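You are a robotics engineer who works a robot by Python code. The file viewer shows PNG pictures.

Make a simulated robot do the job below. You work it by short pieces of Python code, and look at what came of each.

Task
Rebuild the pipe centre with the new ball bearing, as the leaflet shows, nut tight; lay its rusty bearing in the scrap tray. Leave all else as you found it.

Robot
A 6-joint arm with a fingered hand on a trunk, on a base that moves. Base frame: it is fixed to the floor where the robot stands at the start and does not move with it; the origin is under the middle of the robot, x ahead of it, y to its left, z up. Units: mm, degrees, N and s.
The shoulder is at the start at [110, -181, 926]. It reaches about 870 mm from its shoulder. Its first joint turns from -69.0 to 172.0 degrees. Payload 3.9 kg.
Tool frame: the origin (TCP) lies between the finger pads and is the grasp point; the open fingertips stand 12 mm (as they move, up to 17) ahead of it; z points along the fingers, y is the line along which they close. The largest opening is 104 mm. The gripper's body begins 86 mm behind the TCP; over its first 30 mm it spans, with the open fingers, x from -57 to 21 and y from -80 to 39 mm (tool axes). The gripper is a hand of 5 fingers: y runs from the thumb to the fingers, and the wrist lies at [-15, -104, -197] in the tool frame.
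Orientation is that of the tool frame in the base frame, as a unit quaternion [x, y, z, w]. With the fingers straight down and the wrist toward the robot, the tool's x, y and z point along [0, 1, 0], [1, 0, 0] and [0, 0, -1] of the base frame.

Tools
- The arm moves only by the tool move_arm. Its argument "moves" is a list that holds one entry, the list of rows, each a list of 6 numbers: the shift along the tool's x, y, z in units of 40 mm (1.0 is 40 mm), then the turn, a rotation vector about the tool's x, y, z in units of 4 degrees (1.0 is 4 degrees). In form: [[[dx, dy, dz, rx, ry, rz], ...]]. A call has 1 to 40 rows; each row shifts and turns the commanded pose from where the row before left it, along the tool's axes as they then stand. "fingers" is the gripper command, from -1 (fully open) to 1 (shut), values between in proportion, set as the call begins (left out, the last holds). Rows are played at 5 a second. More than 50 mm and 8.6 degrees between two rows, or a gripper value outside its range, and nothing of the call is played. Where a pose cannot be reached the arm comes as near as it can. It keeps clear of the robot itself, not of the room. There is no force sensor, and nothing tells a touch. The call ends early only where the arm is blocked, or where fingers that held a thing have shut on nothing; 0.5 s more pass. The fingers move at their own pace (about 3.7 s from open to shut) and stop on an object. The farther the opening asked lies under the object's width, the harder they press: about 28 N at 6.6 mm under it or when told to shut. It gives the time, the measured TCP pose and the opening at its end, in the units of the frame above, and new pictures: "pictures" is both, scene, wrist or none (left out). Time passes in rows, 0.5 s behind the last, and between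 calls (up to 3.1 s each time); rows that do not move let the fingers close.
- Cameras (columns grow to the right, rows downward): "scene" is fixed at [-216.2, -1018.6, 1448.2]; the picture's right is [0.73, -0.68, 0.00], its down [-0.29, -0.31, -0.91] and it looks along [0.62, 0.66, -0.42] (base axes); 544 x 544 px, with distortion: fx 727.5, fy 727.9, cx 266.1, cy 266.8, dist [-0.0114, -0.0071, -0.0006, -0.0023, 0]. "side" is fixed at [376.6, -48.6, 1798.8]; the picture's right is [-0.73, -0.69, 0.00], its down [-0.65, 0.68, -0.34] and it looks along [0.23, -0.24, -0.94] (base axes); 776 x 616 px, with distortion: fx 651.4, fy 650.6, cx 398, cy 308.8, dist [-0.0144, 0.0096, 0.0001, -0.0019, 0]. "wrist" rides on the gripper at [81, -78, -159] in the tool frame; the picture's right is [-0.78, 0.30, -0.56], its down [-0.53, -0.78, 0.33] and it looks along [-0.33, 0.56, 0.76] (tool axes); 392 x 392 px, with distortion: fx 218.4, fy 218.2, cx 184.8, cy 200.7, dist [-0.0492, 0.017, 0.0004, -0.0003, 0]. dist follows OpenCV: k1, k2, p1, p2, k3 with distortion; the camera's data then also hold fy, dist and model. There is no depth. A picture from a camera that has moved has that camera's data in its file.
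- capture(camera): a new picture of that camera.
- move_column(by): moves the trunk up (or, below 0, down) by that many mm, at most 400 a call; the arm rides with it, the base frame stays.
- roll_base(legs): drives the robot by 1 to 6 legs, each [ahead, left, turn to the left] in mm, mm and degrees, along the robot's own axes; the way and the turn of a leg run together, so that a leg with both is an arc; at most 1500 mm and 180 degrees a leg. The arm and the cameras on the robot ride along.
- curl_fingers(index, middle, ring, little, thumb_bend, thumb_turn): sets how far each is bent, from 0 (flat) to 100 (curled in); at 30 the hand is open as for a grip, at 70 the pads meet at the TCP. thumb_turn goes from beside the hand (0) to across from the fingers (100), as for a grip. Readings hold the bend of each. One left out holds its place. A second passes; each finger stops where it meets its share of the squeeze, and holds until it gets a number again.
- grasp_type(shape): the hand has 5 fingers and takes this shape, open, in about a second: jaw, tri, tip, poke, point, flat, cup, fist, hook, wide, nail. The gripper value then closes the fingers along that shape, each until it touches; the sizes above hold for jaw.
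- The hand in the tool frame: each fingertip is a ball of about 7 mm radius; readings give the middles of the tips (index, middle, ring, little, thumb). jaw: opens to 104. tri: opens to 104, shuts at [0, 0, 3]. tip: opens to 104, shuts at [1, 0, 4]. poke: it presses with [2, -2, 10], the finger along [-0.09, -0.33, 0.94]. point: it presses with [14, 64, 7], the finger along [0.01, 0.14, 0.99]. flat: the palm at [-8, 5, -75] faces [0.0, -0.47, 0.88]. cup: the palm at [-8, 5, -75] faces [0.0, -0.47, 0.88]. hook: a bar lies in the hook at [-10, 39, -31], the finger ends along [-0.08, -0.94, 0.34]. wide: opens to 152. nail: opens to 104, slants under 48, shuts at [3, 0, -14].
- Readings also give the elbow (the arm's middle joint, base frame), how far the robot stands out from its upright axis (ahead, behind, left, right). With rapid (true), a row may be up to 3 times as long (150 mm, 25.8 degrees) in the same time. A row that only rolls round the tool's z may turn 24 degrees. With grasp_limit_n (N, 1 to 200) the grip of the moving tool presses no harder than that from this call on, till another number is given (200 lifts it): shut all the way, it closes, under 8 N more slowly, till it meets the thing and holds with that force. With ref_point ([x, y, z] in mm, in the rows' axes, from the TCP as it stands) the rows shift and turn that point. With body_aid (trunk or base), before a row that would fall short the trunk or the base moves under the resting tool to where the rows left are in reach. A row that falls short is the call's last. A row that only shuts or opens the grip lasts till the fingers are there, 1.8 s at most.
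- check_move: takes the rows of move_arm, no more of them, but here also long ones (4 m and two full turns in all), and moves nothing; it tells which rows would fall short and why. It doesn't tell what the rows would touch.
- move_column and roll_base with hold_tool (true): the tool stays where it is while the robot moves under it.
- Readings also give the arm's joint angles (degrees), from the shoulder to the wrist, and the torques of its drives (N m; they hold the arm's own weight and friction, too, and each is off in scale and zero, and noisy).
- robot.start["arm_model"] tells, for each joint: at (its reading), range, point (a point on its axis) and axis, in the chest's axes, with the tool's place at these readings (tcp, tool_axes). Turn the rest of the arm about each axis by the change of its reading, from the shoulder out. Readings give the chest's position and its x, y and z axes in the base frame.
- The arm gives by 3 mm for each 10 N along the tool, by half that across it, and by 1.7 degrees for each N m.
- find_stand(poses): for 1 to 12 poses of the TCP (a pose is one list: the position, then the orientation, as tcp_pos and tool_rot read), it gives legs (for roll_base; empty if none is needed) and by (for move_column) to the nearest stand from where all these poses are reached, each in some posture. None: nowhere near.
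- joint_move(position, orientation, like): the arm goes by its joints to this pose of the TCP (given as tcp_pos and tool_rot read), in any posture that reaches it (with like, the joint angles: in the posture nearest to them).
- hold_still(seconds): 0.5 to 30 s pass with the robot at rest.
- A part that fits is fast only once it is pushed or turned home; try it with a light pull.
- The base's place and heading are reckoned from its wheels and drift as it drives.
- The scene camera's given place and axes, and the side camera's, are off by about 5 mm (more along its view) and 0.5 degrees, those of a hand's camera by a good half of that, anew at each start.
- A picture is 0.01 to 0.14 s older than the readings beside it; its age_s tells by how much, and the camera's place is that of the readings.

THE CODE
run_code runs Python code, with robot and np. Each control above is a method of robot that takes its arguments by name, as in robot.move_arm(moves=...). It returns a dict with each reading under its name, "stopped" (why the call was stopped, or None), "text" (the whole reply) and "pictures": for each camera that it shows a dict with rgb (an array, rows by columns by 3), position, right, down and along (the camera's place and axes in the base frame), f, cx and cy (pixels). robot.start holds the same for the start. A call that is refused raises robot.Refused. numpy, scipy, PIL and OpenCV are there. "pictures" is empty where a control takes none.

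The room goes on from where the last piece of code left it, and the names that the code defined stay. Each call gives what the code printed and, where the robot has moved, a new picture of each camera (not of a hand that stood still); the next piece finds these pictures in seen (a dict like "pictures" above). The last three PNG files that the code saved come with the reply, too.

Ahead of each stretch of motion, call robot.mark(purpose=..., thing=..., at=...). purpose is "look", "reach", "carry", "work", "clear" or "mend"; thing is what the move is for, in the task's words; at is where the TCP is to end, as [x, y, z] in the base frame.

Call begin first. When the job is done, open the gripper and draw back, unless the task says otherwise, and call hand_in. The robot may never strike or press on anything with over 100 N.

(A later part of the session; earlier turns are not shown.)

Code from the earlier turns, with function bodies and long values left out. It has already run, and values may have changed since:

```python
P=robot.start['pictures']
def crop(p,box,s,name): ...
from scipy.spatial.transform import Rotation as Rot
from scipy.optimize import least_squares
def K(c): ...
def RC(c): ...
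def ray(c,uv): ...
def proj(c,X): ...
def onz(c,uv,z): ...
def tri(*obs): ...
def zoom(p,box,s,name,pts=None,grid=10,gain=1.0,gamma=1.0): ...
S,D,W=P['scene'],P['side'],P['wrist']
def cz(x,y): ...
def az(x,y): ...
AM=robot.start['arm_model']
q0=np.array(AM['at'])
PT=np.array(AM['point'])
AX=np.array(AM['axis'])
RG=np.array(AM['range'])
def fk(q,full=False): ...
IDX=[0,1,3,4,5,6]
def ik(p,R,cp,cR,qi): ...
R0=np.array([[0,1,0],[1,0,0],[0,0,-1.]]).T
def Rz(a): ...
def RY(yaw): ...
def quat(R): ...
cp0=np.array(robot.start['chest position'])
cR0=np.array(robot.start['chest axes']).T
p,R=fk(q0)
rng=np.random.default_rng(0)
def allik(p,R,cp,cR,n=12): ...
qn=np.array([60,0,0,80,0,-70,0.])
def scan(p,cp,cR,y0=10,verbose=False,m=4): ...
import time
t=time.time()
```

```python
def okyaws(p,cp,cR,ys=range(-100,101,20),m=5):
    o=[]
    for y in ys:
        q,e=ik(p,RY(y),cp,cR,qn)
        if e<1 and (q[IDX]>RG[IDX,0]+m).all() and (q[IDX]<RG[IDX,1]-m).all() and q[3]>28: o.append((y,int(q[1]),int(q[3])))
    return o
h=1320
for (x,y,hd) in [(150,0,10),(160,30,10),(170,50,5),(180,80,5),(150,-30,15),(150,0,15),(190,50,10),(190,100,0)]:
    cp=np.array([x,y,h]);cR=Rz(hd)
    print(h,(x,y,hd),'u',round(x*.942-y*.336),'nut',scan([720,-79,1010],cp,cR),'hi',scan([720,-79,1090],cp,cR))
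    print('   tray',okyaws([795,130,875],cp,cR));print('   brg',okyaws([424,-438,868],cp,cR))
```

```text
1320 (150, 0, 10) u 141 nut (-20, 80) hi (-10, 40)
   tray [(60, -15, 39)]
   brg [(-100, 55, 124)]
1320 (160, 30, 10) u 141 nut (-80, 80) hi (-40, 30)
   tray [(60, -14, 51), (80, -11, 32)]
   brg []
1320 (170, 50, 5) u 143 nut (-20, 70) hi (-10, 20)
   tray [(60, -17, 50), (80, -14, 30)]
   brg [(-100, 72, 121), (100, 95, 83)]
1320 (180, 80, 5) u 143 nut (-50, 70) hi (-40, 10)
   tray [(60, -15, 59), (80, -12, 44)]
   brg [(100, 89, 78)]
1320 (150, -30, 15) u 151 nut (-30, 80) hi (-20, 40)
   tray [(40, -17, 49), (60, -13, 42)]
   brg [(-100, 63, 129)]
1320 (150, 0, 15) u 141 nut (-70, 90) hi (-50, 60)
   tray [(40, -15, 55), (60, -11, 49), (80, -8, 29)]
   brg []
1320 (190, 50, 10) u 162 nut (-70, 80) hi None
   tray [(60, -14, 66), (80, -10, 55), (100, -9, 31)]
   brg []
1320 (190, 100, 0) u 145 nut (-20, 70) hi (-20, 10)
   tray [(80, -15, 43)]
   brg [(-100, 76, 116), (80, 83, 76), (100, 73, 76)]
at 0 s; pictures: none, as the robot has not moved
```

```python
WO=np.array([-15,-104,-197.])
# table of wrist centre in j1=0 frame -> (lateral, radius) for j2,j4
g2=np.arange(-23,100,1.);g4=np.arange(2,145,1.)
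TW=np.array([[fk([0,a,0,b,0,0,0],True)[2][5] for b in g4[::3]] for a in g2[::3]])
sh=PT[1]
LAT=TW[...,1];RAD=np.hypot(TW[...,0]-sh[0],TW[...,2]-sh[2])
G2,G4=np.meshgrid(g2[::3],g4[::3],indexing='ij')
from scipy.interpolate import LinearNDInterpolator
msk=(G2<=80)&(G4>=17)
II=LinearNDInterpolator(np.c_[LAT[msk],RAD[msk]],np.c_[G2[msk],G4[msk]])
def marg(p,yaws,x,y,hd,h):
    w=np.array([np.array(p)+RYs[a]@WO for a in yaws])-np.array([x,y,h]);w=w@Rz(hd)
    j=II(w[:,1],np.hypot(w[:,0]-sh[0],w[:,2]-sh[2]))
    m=np.minimum.reduce([j[:,0]+23,(78-j[:,0])/2,(j[:,1]-17)/2,140-j[:,1]]);return np.nan_to_num(m,nan=-10)
RYs={a:RY(a) for a in range(-180,181,10)}
res=[]
ys=list(range(-90,91,10))
for h in (1325,):
 for u in (80,110,140,170):
  for v in range(-60,400,25):
   x,y=u*.942+v*.336,-u*.336+v*.942
   for hd in range(-40,41,5):
    a=marg([795,130,875],ys,x,y,hd,h);b=np.minimum(marg([424,-438,868],ys,x,y,hd,h),marg([424,-438,900],ys,x,y,hd,h));c=marg([720,-79,1080],ys,x,y,hd,h)
    res.append((min(a.max(),b.max(),np.sort(c)[-10]),u,round(x),round(y),hd,a.max().round(),ys[a.argmax()],b.max().round(),ys[b.argmax()],(c>4).sum()))
res.sort(reverse=True)
for r in res[:25]: print(np.array(r))
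```

```text
[ 13.84  80.   206.   340.   -15.    14.    50.    15.   -90.    18.  ]
[ 12.48 110.   235.   330.   -15.    14.    60.    12.   -90.    19.  ]
[ 11.47  80.   198.   317.   -15.    11.    50.    15.   -90.    19.  ]
[ 11.38 110.   226.   307.   -15.    11.    70.    13.   -90.    19.  ]
[ 11.26  80.   181.   270.   -10.    11.    50.    11.   -90.    19.  ]
[ 10.8  80.  190.  293.  -10.   14.   50.   11.  -90.   19. ]
[ 10.78  80.   206.   340.   -10.    18.    50.    11.   -90.    19.  ]
[ 10.65  80.   198.   317.   -10.    16.    50.    11.   -90.    19.  ]
[  9.59 110.   218.   283.   -15.    10.    70.    13.   -90.    19.  ]
[  9.29 140.   263.   320.   -15.    13.    80.     9.   -90.    19.  ]
[  9.28  80.   173.   246.   -10.     9.    50.    12.   -90.    19.  ]
[  9.2  80.  206.  340.  -20.    9.   50.   17.  -80.   17. ]
[  9.19  80.   190.   293.   -15.     9.    50.    16.   -90.    19.  ]
[  9.16 140.   255.   297.   -15.    11.    80.     9.   -90.    19.  ]
[  8.98 110.   167.   142.     0.    10.    60.     9.    90.    16.  ]
[  8.97 110.   235.   330.   -20.     9.    60.    17.   -90.    19.  ]
[  8.84  80.   139.   152.     0.    10.    50.     9.    70.    19.  ]
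[  8.78 140.   263.   320.   -20.     9.    80.    14.   -90.    19.  ]
[  8.7  80.  156.  199.   -5.   10.   50.    9.   40.   19. ]
[  8.64 140.   246.   273.   -15.     9.    80.     9.   -90.    16.  ]
[  8.42 110.   176.   166.     0.    13.    70.     8.    80.    19.  ]
[  8.42 140.   213.   179.    -5.     9.    80.     8.    70.    14.  ]
[  8.  80. 148. 176.   0.  12.  50.   8.  60.  19.]
[  7.89  80.   164.   223.    -5.    12.    50.     8.    30.    19.  ]
[  7.84 110.   201.   236.   -10.    10.    70.     8.   -90.    19.  ]
at 0 s; pictures: none, as the robot has not moved
```

```python
h=1325
for (x,y,hd) in [(206,340,-15),(190,280,-10),(160,200,-5),(150,150,0),(167,142,0)]:
    cp=np.array([x,y,h]);cR=Rz(hd)
    print(h,(x,y,hd),'u',round(x*.942-y*.336),'nut',scan([720,-79,1010],cp,cR,-10),'hi',scan([720,-79,1090],cp,cR,-10))
    print('   tray',okyaws([795,130,875],cp,cR));print('   trayhi',okyaws([795,130,1000],cp,cR));print('   brg',okyaws([424,-438,868],cp,cR));print('   brghi',okyaws([424,-438,920],cp,cR))
    for p in ([600,-200,880],[580,-60,880],[630,30,880],[680,-260,880]): print('   ',p,[a[0] for a in okyaws(p,cp,cR)])
poses=[[720,-79,1012]+quat(RY(y)) for y in (-80,0,60)]+[[720,-79,1090]+quat(RY(-20)),[424,-438,868]+quat(RY(-70)),[795,130,880]+quat(RY(30))]
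print(robot.find_stand(poses=poses)['text'])
```

```text
1325 (206, 340, -15) u 80 nut (-120, 80) hi (-100, 50)
   tray [(20, -13, 66), (40, -9, 59), (60, -7, 42)]
   trayhi [(20, -16, 81), (40, -11, 75), (60, -8, 64), (80, -7, 46)]
   brg [(-100, 42, 52), (-80, 47, 59), (-60, 52, 61), (-40, 55, 56), (-20, 54, 36)]
   brghi [(-100, 47, 63), (-80, 54, 69), (-60, 60, 71), (-40, 63, 67), (-20, 62, 53)]
    [600, -200, 880] [-100, -80, -60, -40, -20, 0, 20, 40, 60]
    [580, -60, 880] [-100, -80, -60, -40, -20, 0, 20, 40, 60, 80]
    [630, 30, 880] [-40, -20, 0, 20, 40, 60, 80]
    [680, -260, 880] [-80, -60, -40, -20, 0]
1325 (190, 280, -10) u 85 nut (-110, 70) hi (-90, 50)
   tray [(20, -15, 67), (40, -11, 61), (60, -8, 48)]
   trayhi [(40, -13, 77), (60, -10, 68), (80, -8, 52)]
   brg [(-100, 48, 74), (-80, 55, 79), (-60, 62, 80), (-40, 67, 78), (-20, 69, 71), (0, 65, 54)]
   brghi [(-100, 57, 83), (-80, 71, 88), (-20, 99, 70), (0, 77, 64), (20, 65, 44)]
    [600, -200, 880] [-100, -80, -60, -40, -20, 0, 20, 40, 60, 80, 100]
    [580, -60, 880] [-100, -80, -60, -40, -20, 0, 20, 40, 60, 80]
    [630, 30, 880] [-20, 0, 20, 40, 60, 80]
    [680, -260, 880] [-100, -80, -60, -40, -20, 0, 20]
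1325 (160, 200, -5) u 84 nut (-100, 70) hi (-80, 50)
   tray [(40, -14, 54), (60, -11, 41)]
   trayhi [(40, -17, 71), (60, -13, 62), (80, -11, 46)]
   brg [(-100, 51, 91), (-80, 61, 95), (-60, 80, 94), (0, 88, 76), (20, 75, 68), (40, 65, 55), (60, 56, 32)]
   brghi [(-100, 68, 101), (40, 78, 63), (60, 66, 51), (80, 56, 31)]
    [600, -200, 880] [-100, -80, -60, -40, -20, 0, 20, 40, 60, 80]
    [580, -60, 880] [-100, -80, -60, -40, -20, 0, 20, 40, 60, 80]
    [630, 30, 880] [20, 40, 60, 80]
    [680, -260, 880] [-100, -80, -60, -40, -20, 0, 20, 40, 60]
1325 (150, 150, 0) u 91 nut (-90, 80) hi (-70, 60)
   tray [(40, -15, 54), (60, -11, 42)]
   trayhi [(40, -17, 71), (60, -13, 63), (80, -10, 48)]
   brg [(-100, 59, 102), (40, 83, 69), (60, 71, 62), (80, 63, 54), (100, 56, 47)]
   brghi [(60, 90, 66), (80, 74, 63), (100, 65, 59)]
    [600, -200, 880] [-100, -80, -60, -40, -20, 0, 20, 40, 60, 80, 100]
    [580, -60, 880] [-40, -20, 0, 20, 40, 60, 80]
    [630, 30, 880] [20, 40, 60, 80]
    [680, -260, 880] [-100, -80, -60, -40, -20, 0, 20, 40, 60, 80]
1325 (167, 142, 0) u 110 nut (-90, 70) hi (-70, 50)
   tray [(40, -16, 60), (60, -13, 51)]
   trayhi [(60, -15, 69), (80, -12, 56), (100, -10, 30)]
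   brg [(-100, 65, 106), (60, 77, 66), (80, 67, 60), (100, 60, 56)]
   brghi [(80, 82, 68), (100, 71, 66)]
    [600, -200, 880] [-100, -80, -60, -40, -20, 0, 20, 40, 60, 80, 100]
    [580, -60, 880] [-20, 0, 20, 40, 60, 80]
    [630, 30, 880] [20, 40, 60, 80]
    [680, -260, 880] [-100, -80, -60, -40, -20, 0, 20, 40, 60, 80]
legs: None
by: None
at 0 s; pictures: scene, wrist, side
```

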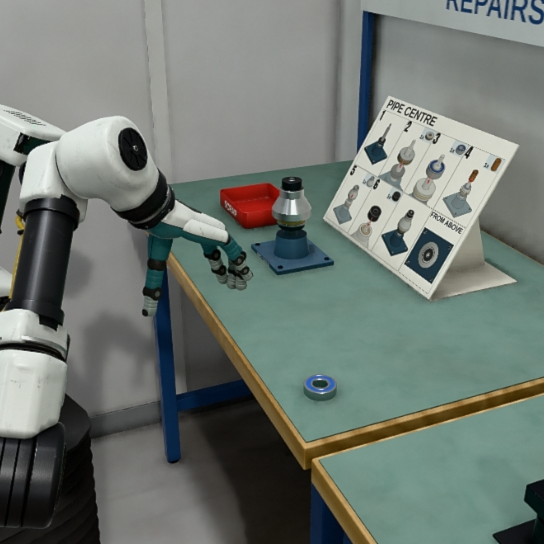

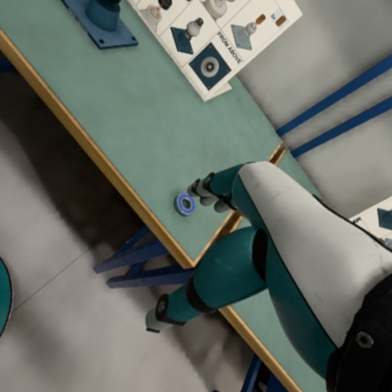

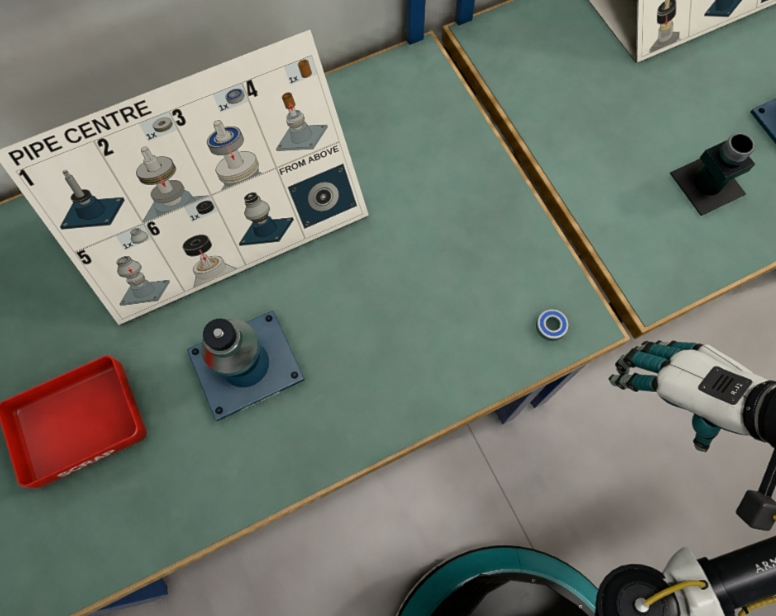

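```python
for uv in [(92,440),(150,425),(240,402),(172,461)]: print(onz(S,uv,0))
print(onz(S,(165,184),855),onz(S,(352,161),855))
LOG=[]
def keep(r,tag=''):
    global last
    if 'tcp_pos' in r: last=r
    LOG.append((tag,r)); return r
def show(r):
    print(r['text'])
keep(robot.start,'start')
robot.mark(purpose='reach',thing='nut of the pipe centre',at=[720,-79,1010])
r=keep(robot.move_column(by=380));show(r)
```

```text
[644.9  694.44   0.  ]
[821.35 633.41   0.  ]
[1116.11  529.51    0.  ]
[767.89 442.71   0.  ]
[818.34 463.34 855.  ] [1326.67  269.22  855.  ]
clock: 5.2
tcp_pos: [127.8, -359.9, 1493.5]
tool_rot: [0.698, 0.698, 0.115, 0.113]
grip_width: 103.9
shape: jaw
bend: [30.0, 30.0, 30.0, 30.0, 30.0, 97.0]
fingertips: [[6.1, 58.1, 3.6], [-10.5, 59.1, 4.0], [-28.1, 58.2, 0.2], [-42.8, 57.7, -19.0], [1.0, -59.0, 2.5]]
joint angles: [93.4, 108.7, 0.0, 132.0, 128.7, -106.6, 41.3]
joint torques: [-3.35, -1.57, -0.4, -4.2, -1.04, 0.87, 0.02]
elbow: [-97.9, -495.5, 1367.3]
trunk travel left (down, up): [-446.0, 12.0]
robot x, y, heading: [0.2, -1.5, -0.3]
stands out: [284.0, 285.0, 284.0, 578.0]
chest position: [-33.1, -4.0, 1342.0]
chest axes: [[1.0, 0.0, 0.0015], [0.0, 1.0, 0.0035], [-0.0015, -0.0035, 1.0]]
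the hand was carried 130.0 mm aside
at 5 s; pictures: scene, wrist, side
```

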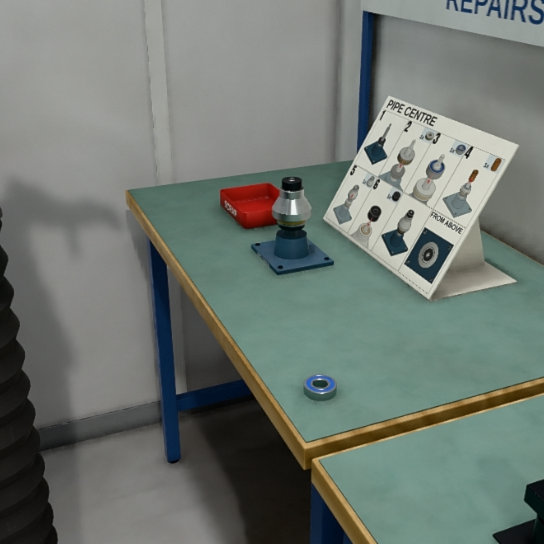

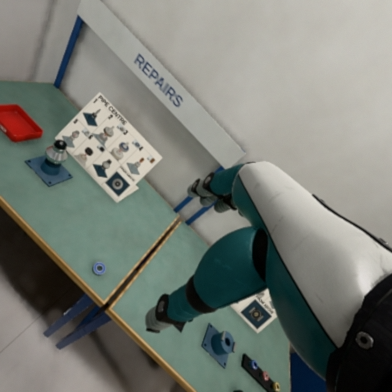

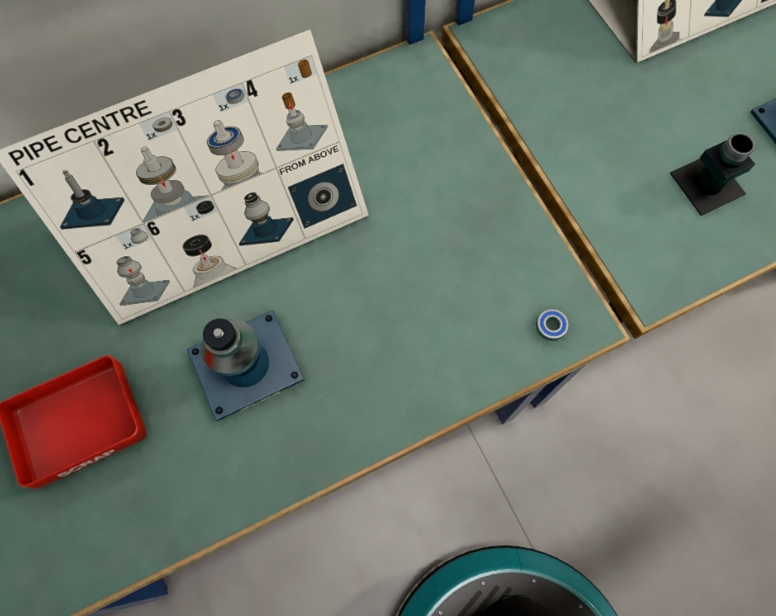

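```python
PICS=[('start',robot.start,P),('up',last,dict(seen))]
h=1342
for (x,y,hd) in [(206,330,-15),(215,320,-15),(200,310,-13)]:
    cp=np.array([x,y,h]);cR=Rz(hd)
    print(h,(x,y,hd),'u',round(x*.942-y*.336),'nut',scan([720,-79,1010],cp,cR,-10,verbose=(x==206)),'hi',scan([720,-79,1090],cp,cR,-10))
    print('   tray',okyaws([795,130,872],cp,cR));print('   trayhi',okyaws([795,130,1000],cp,cR));print('   brg',okyaws([424,-438,865],cp,cR));print('   brghi',okyaws([424,-438,920],cp,cR))
print(robot.find_stand(poses=[[720,-79,1012]+quat(RY(y)) for y in (-90,-20,60)])['text'])
```

```text
-130 [  56.   -7.    0.   37.  -37. -111.  113.] [ 486.  110. 1184.]
-120 [  51.   -7.    0.   46.  -41. -108.  102.] [ 472.  117. 1160.]
-110 [  47.   -8.    0.   54.  -43. -105.   91.] [ 459.  123. 1141.]
-100 [  43.   -8.    0.   61.  -44. -101.   80.] [ 446.  127. 1124.]
-90 [ 40.  -8.   0.  67. -42. -97.  70.] [ 433.  130. 1111.]
-80 [ 37.  -7.   0.  73. -40. -93.  60.] [ 422.  131. 1099.]
-70 [ 35.  -6.   0.  78. -36. -90.  50.] [ 411.  128. 1090.]
-60 [ 33.  -5.   0.  82. -30. -88.  41.] [ 400.  123. 1082.]
-50 [ 31.  -3.   0.  86. -23. -86.  31.] [ 391.  115. 1076.]
-40 [ 30.  -1.   0.  89. -16. -85.  22.] [ 383.  104. 1072.]
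-30 [ 29.   2.   0.  91.  -7. -85.  13.] [ 376.   90. 1070.]
-20 [ 29.   4.   0.  93.   2. -85.   4.] [ 371.   74. 1070.]
-10 [ 29.   8.   0.  93.  11. -85.  -4.] [ 366.   57. 1073.]
0 [ 30.  10.   0.  92.  20. -86. -12.] [ 365.   40. 1078.]
10 [ 32.  13.   0.  90.  28. -88. -21.] [ 366.   25. 1085.]
20 [ 34.  15.   0.  87.  35. -90. -30.] [ 370.   12. 1094.]
30 [ 36.  16.   0.  83.  42. -92. -40.] [ 378.    2. 1106.]
40 [ 40.  17.   0.  78.  46. -96. -50.] [ 389.   -4. 1119.]
50 [  44.   17.    0.   71.   49. -100.  -60.] [ 403.   -7. 1135.]
60 [  48.   16.    0.   64.   50. -104.  -71.] [ 420.   -8. 1153.]
70 [  53.   15.    0.   55.   49. -107.  -82.] [ 438.   -7. 1176.]
80 [  59.   14.    0.   43.   45. -109.  -94.] [ 459.   -4. 1206.]
1342 (206, 330, -15) u 83 nut (-130, 80) hi (-100, 50)
   tray [(20, -14, 63), (40, -10, 55), (60, -8, 37)]
   trayhi [(20, -17, 79), (40, -12, 74), (60, -9, 63), (80, -8, 45)]
   brg [(-100, 40, 51), (-80, 45, 58), (-60, 49, 60), (-40, 53, 56), (-20, 53, 37)]
   brghi [(-100, 46, 63), (-80, 52, 70), (-60, 58, 71), (-40, 62, 67), (-20, 61, 55)]
1342 (215, 320, -15) u 95 nut (-120, 70) hi (-100, 50)
   tray [(20, -15, 66), (40, -11, 59), (60, -9, 44)]
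   trayhi [(40, -14, 77), (60, -11, 67), (80, -9, 51)]
   brg [(-100, 41, 57), (-80, 46, 63), (-60, 51, 65), (-40, 55, 61), (-20, 56, 47)]
   brghi [(-100, 47, 68), (-80, 54, 74), (-60, 61, 75), (-40, 65, 72), (-20, 65, 61), (0, 59, 37)]
1342 (200, 310, -13) u 84 nut (-120, 80) hi (-100, 50)
   tray [(20, -14, 63), (40, -11, 56), (60, -8, 40)]
   trayhi [(20, -17, 80), (40, -13, 75), (60, -9, 65), (80, -8, 47)]
   brg [(-100, 42, 59), (-80, 47, 66), (-60, 52, 67), (-40, 56, 64), (-20, 58, 53)]
   brghi [(-100, 49, 71), (-80, 56, 77), (-60, 63, 78), (-40, 68, 75), (-20, 68, 65), (0, 62, 45)]
legs: [[150.0, 150.0, 0.0], [0.0, 0.0, 15.0]]
by: 0.0
at 5 s; pictures: scene, wrist, side
```

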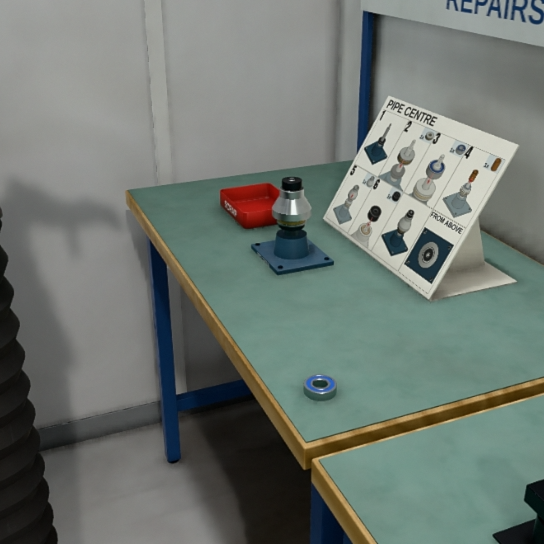

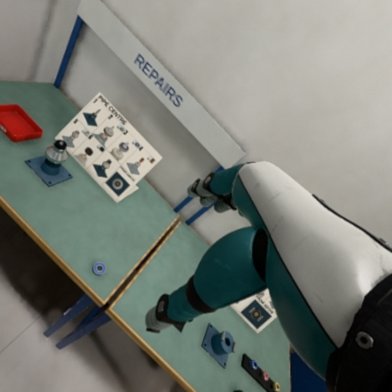

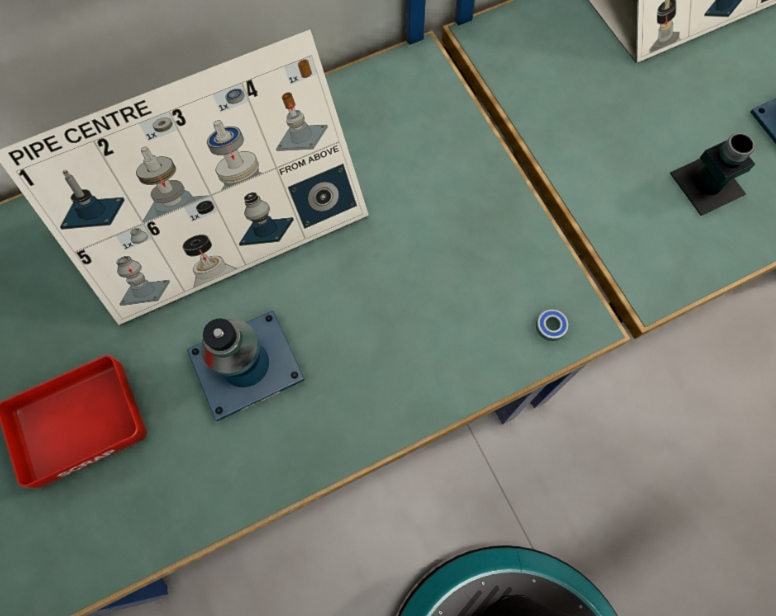

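```python
th=-14.7
d=(Rz(0.3-th/2)@np.array([244-.2,322+1.5,0]))[:2]/0.997
r=keep(robot.roll_base(legs=[[float(d[0]),float(d[1]),th]]));show(r)
```

```text
clock: 8.4
tcp_pos: [266.9, -53.2, 1493.5]
tool_rot: [0.785, 0.599, 0.099, 0.127]
grip_width: 103.9
shape: jaw
bend: [30.0, 30.0, 30.0, 30.0, 30.0, 97.0]
fingertips: [[6.1, 58.1, 3.6], [-10.5, 59.1, 4.0], [-28.1, 58.2, 0.2], [-42.8, 57.7, -19.0], [1.0, -59.0, 2.5]]
joint angles: [92.7, 109.8, 0.0, 131.8, 128.9, -105.7, 40.6]
joint torques: [-2.59, -1.31, -0.48, -4.28, -1.06, 0.69, 0.06]
elbow: [7.6, -119.4, 1369.2]
trunk travel left (down, up): [-446.0, 12.0]
robot x, y, heading: [238.4, 329.0, -15.5]
stands out: [284.0, 309.0, 284.0, 576.0]
chest position: [207.7, 332.4, 1342.6]
chest axes: [[0.9639, -0.2661, 0.0007], [0.2661, 0.9639, 0.0033], [-0.0016, -0.003, 1.0]]
at 8 s; pictures: scene, wrist, side
```

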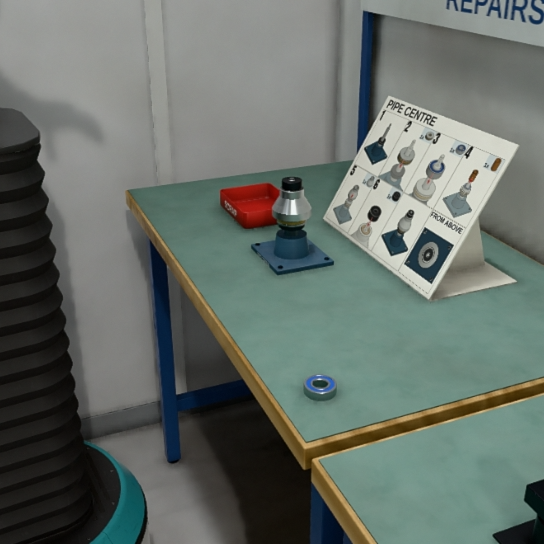

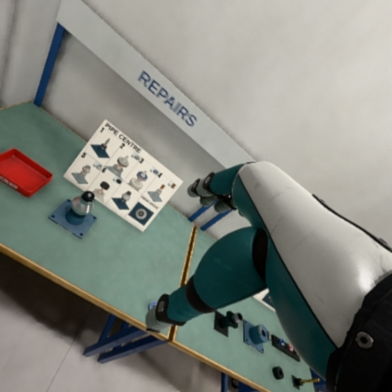

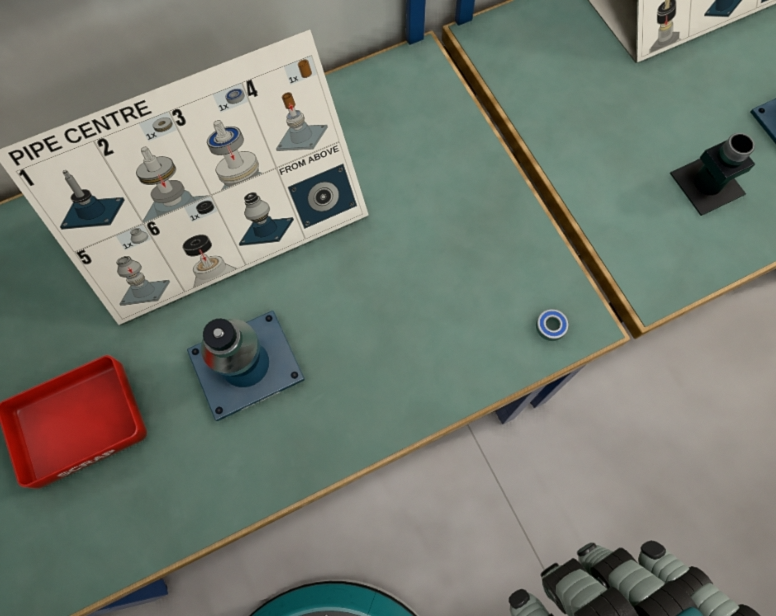

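```python
PICS.append(('rolled',last,dict(seen)))
def chest(r=None):
    r=r or last; return np.array(r['chest position']),np.array(r['chest axes']).T
cp,cR=chest()
tp=[665,-60,1095];tR=RY(-45)
q,e=ik(tp,tR,cp,cR,qn);print(q,e)
qa=np.array(last['joint angles'])
for s in np.linspace(0,1,6): print(cR@fk(qa+(q-qa)*s)[0]+cp)
robot.mark(purpose='reach',thing='nut of the pipe centre',at=[720,-79,1012])
r=keep(robot.joint_move(position=tp,orientation=quat(tR),like=q.tolist()));show(r)
r=keep(robot.grasp_type(shape='tri'));show(r)
```

```text
[  31.2    -4.02    0.    106.25  -21.86 -103.27   18.9 ] 3.397679935633718e-13
[ 266.17  -49.06 1495.71]
[ 387.59 -116.   1531.18]
[ 517.76 -161.76 1501.15]
[ 625.87 -176.92 1398.29]
[ 680.38 -144.85 1245.45]
[ 664.97  -59.97 1094.98]
clock: 14.5
tcp_pos: [665.2, -59.3, 1094.6]
tool_rot: [0.924, 0.382, -0.001, -0.001]
grip_width: 103.9
shape: jaw
bend: [30.0, 30.0, 30.0, 30.0, 30.0, 97.0]
fingertips: [[6.1, 58.1, 3.6], [-10.5, 59.1, 4.0], [-28.1, 58.2, 0.2], [-42.8, 57.7, -19.0], [1.0, -59.0, 2.5]]
joint angles: [31.2, -4.4, 0.0, 107.2, -22.6, -104.1, 18.6]
joint torques: [14.93, -0.68, -0.46, 5.0, -0.86, 0.68, 0.04]
elbow: [396.5, 123.5, 1077.8]
trunk travel left (down, up): [-446.0, 12.0]
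robot x, y, heading: [238.3, 328.9, -15.5]
stands out: [579.0, 309.0, 284.0, 336.0]
chest position: [211.7, 331.9, 1342.8]
chest axes: [[0.9639, -0.2662, -0.0018], [0.2662, 0.9639, 0.0019], [0.0012, -0.0023, 1.0]]
clock: 15.4
tcp_pos: [665.2, -59.5, 1094.6]
tool_rot: [0.924, 0.382, -0.001, -0.001]
grip_width: 101.9
shape: tri
bend: [31.0, 30.0, 93.0, 93.0, 30.0, 97.0]
fingertips: [[7.7, 58.4, 3.2], [-9.3, 59.5, 3.9], [-25.0, -7.8, -52.2], [-36.8, -9.0, -57.1], [1.0, -59.0, 2.5]]
joint angles: [31.2, -4.4, 0.0, 107.2, -22.6, -104.1, 18.6]
joint torques: [14.72, -0.4, -0.45, 4.55, -0.76, 0.73, 0.05]
elbow: [396.5, 123.5, 1077.8]
trunk travel left (down, up): [-446.0, 12.0]
robot x, y, heading: [238.3, 328.9, -15.5]
stands out: [580.0, 309.0, 284.0, 326.0]
chest position: [211.6, 331.9, 1342.8]
chest axes: [[0.9639, -0.2662, -0.0018], [0.2662, 0.9639, 0.0019], [0.0012, -0.0023, 1.0]]
at 15 s; pictures: scene, wrist, side
```

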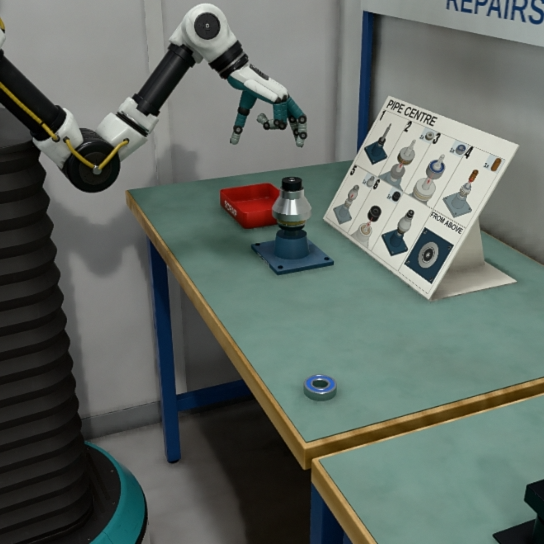

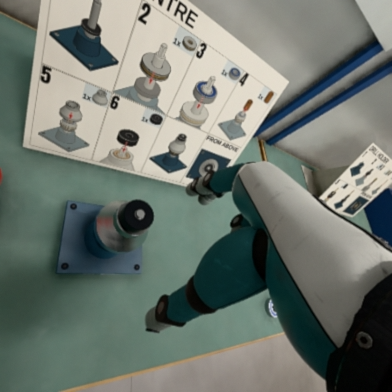

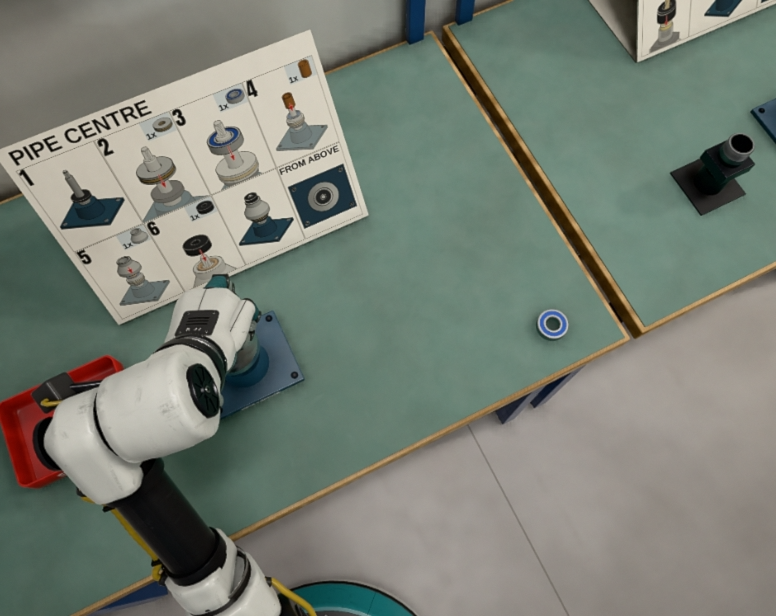

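```python
PICS.append(('app1',last,dict(seen)))
W=seen['wrist']
print({k:v for k,v in W.items() if k!='rgb'})
zoom(W,(45,185,175,290),9,'a.png',pts=proj(W,[[720.6,-78.7,1016.6],[695.5,-6.85,867],[653.6,-117.2,867],[746,-151.7,867]]))
zoom(W,(10,0,300,200),5,'b.png',grid=20)
def pose(r): return np.array(r['tcp_pos'],float),Rot.from_quat(r['tool_rot']).as_matrix()
def tips(r): 
    p,R=pose(r); return np.array(r['fingertips'])@R.T+p
zoom(seen['scene'],(215,60,335,240),7,'c.png',pts=proj(S,tips(last)))
print(last['tcp_pos'],last['tool_rot'])
```

```text
{'position': array([ 668.7,   52. , 1254.4]), 'right': array([-0.34, -0.76,  0.56]), 'down': array([-0.93,  0.17, -0.33]), 'along': array([ 0.15, -0.63, -0.76]), 'f': 218.4, 'cx': 184.8, 'cy': 200.7, 'fy': 218.2, 'dist': array([-0.05,  0.02,  0.  , -0.  ,  0.  ]), 'model': 'radial', 'age_s': 0.035}
[665.2, -59.5, 1094.6] [0.924, 0.382, -0.001, -0.001]
at 15 s; pictures: a.png, b.png, c.png
```

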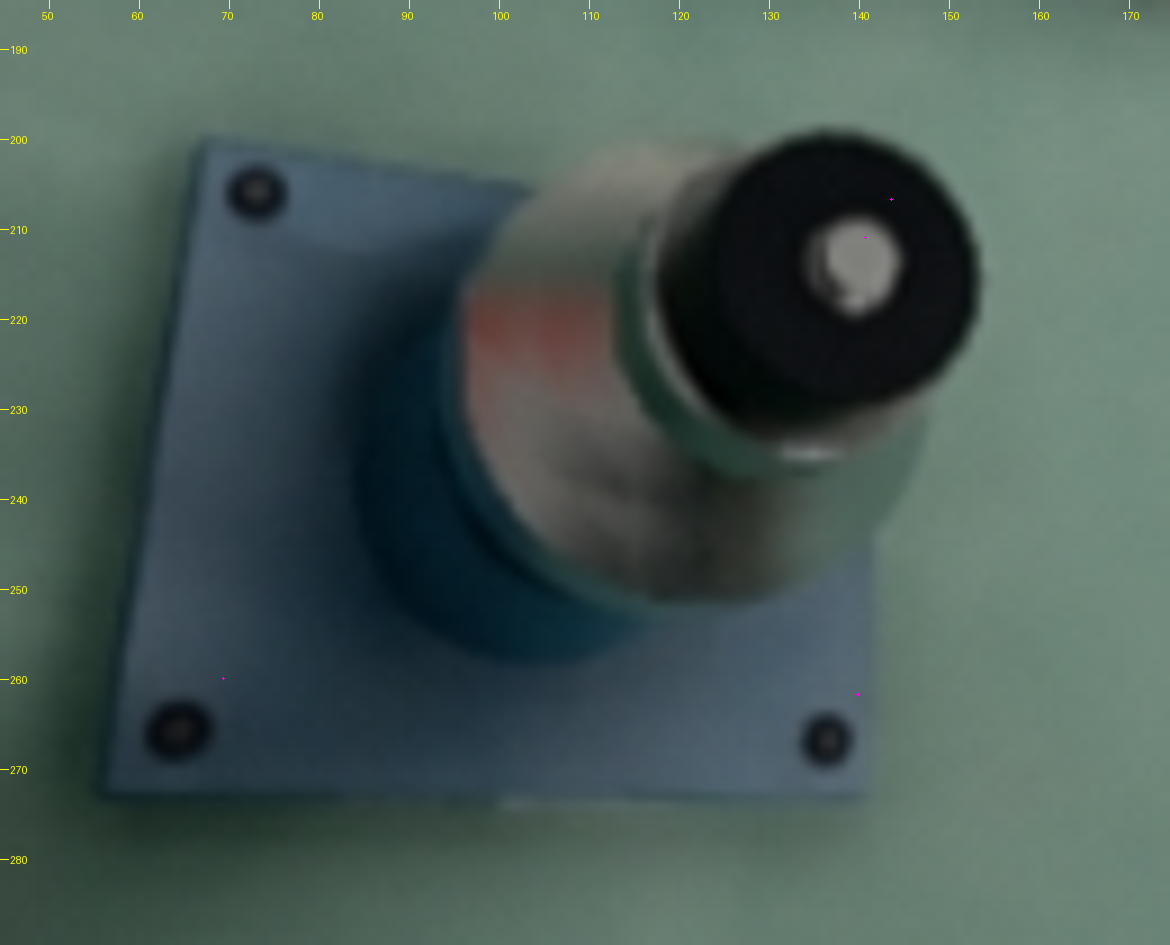

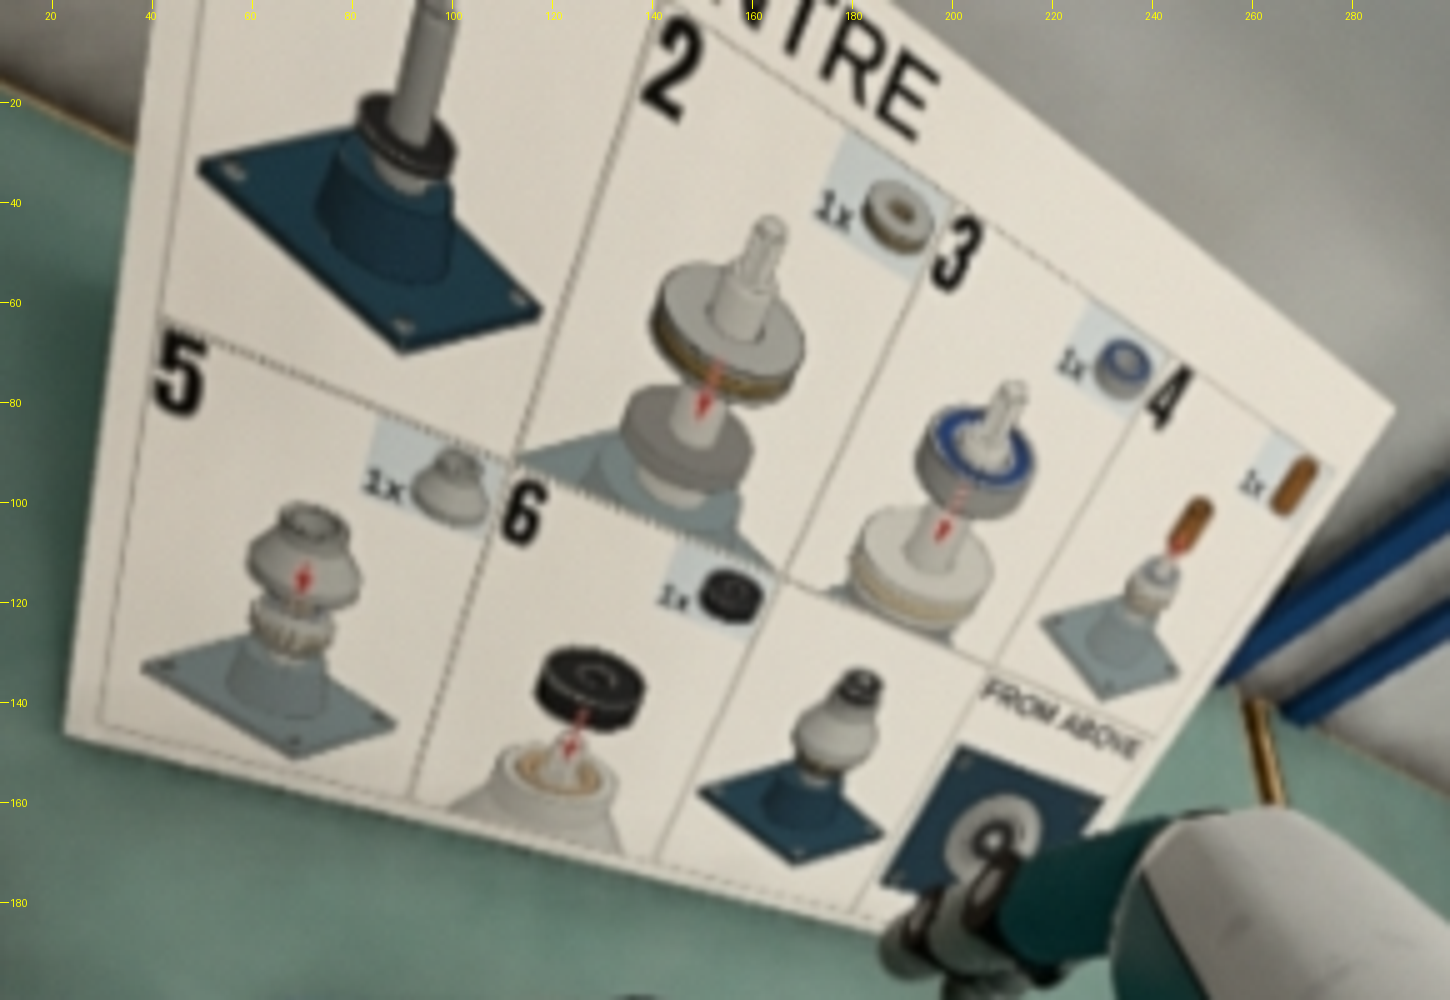

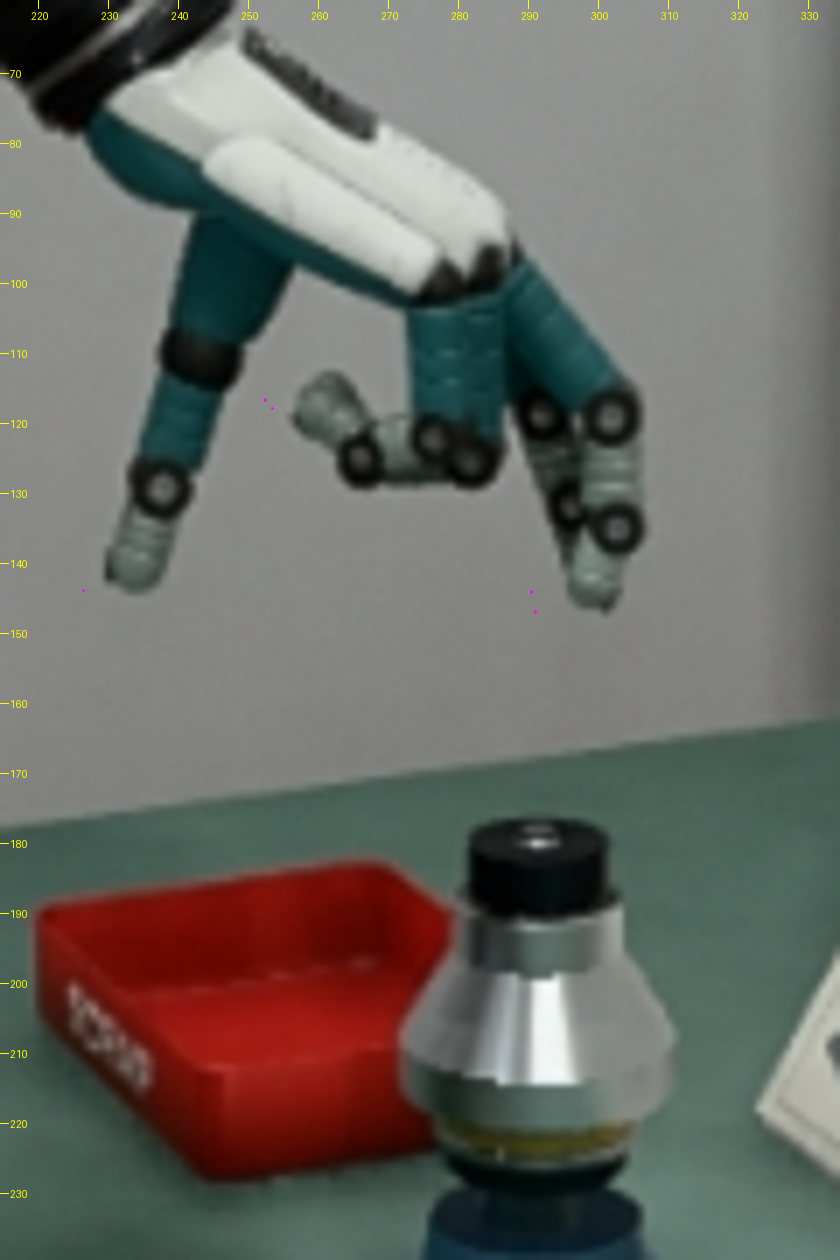

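```python
zoom(PICS[1][2]['wrist'],(0,80,200,320),6,'a.png')
zoom(PICS[2][2]['wrist'],(30,110,230,340),6,'b.png')
zoom(PICS[0][2]['wrist'],(85,0,315,340),4.5,'c.png')
```

```text
at 15 s; pictures: a.png, b.png, c.png
```

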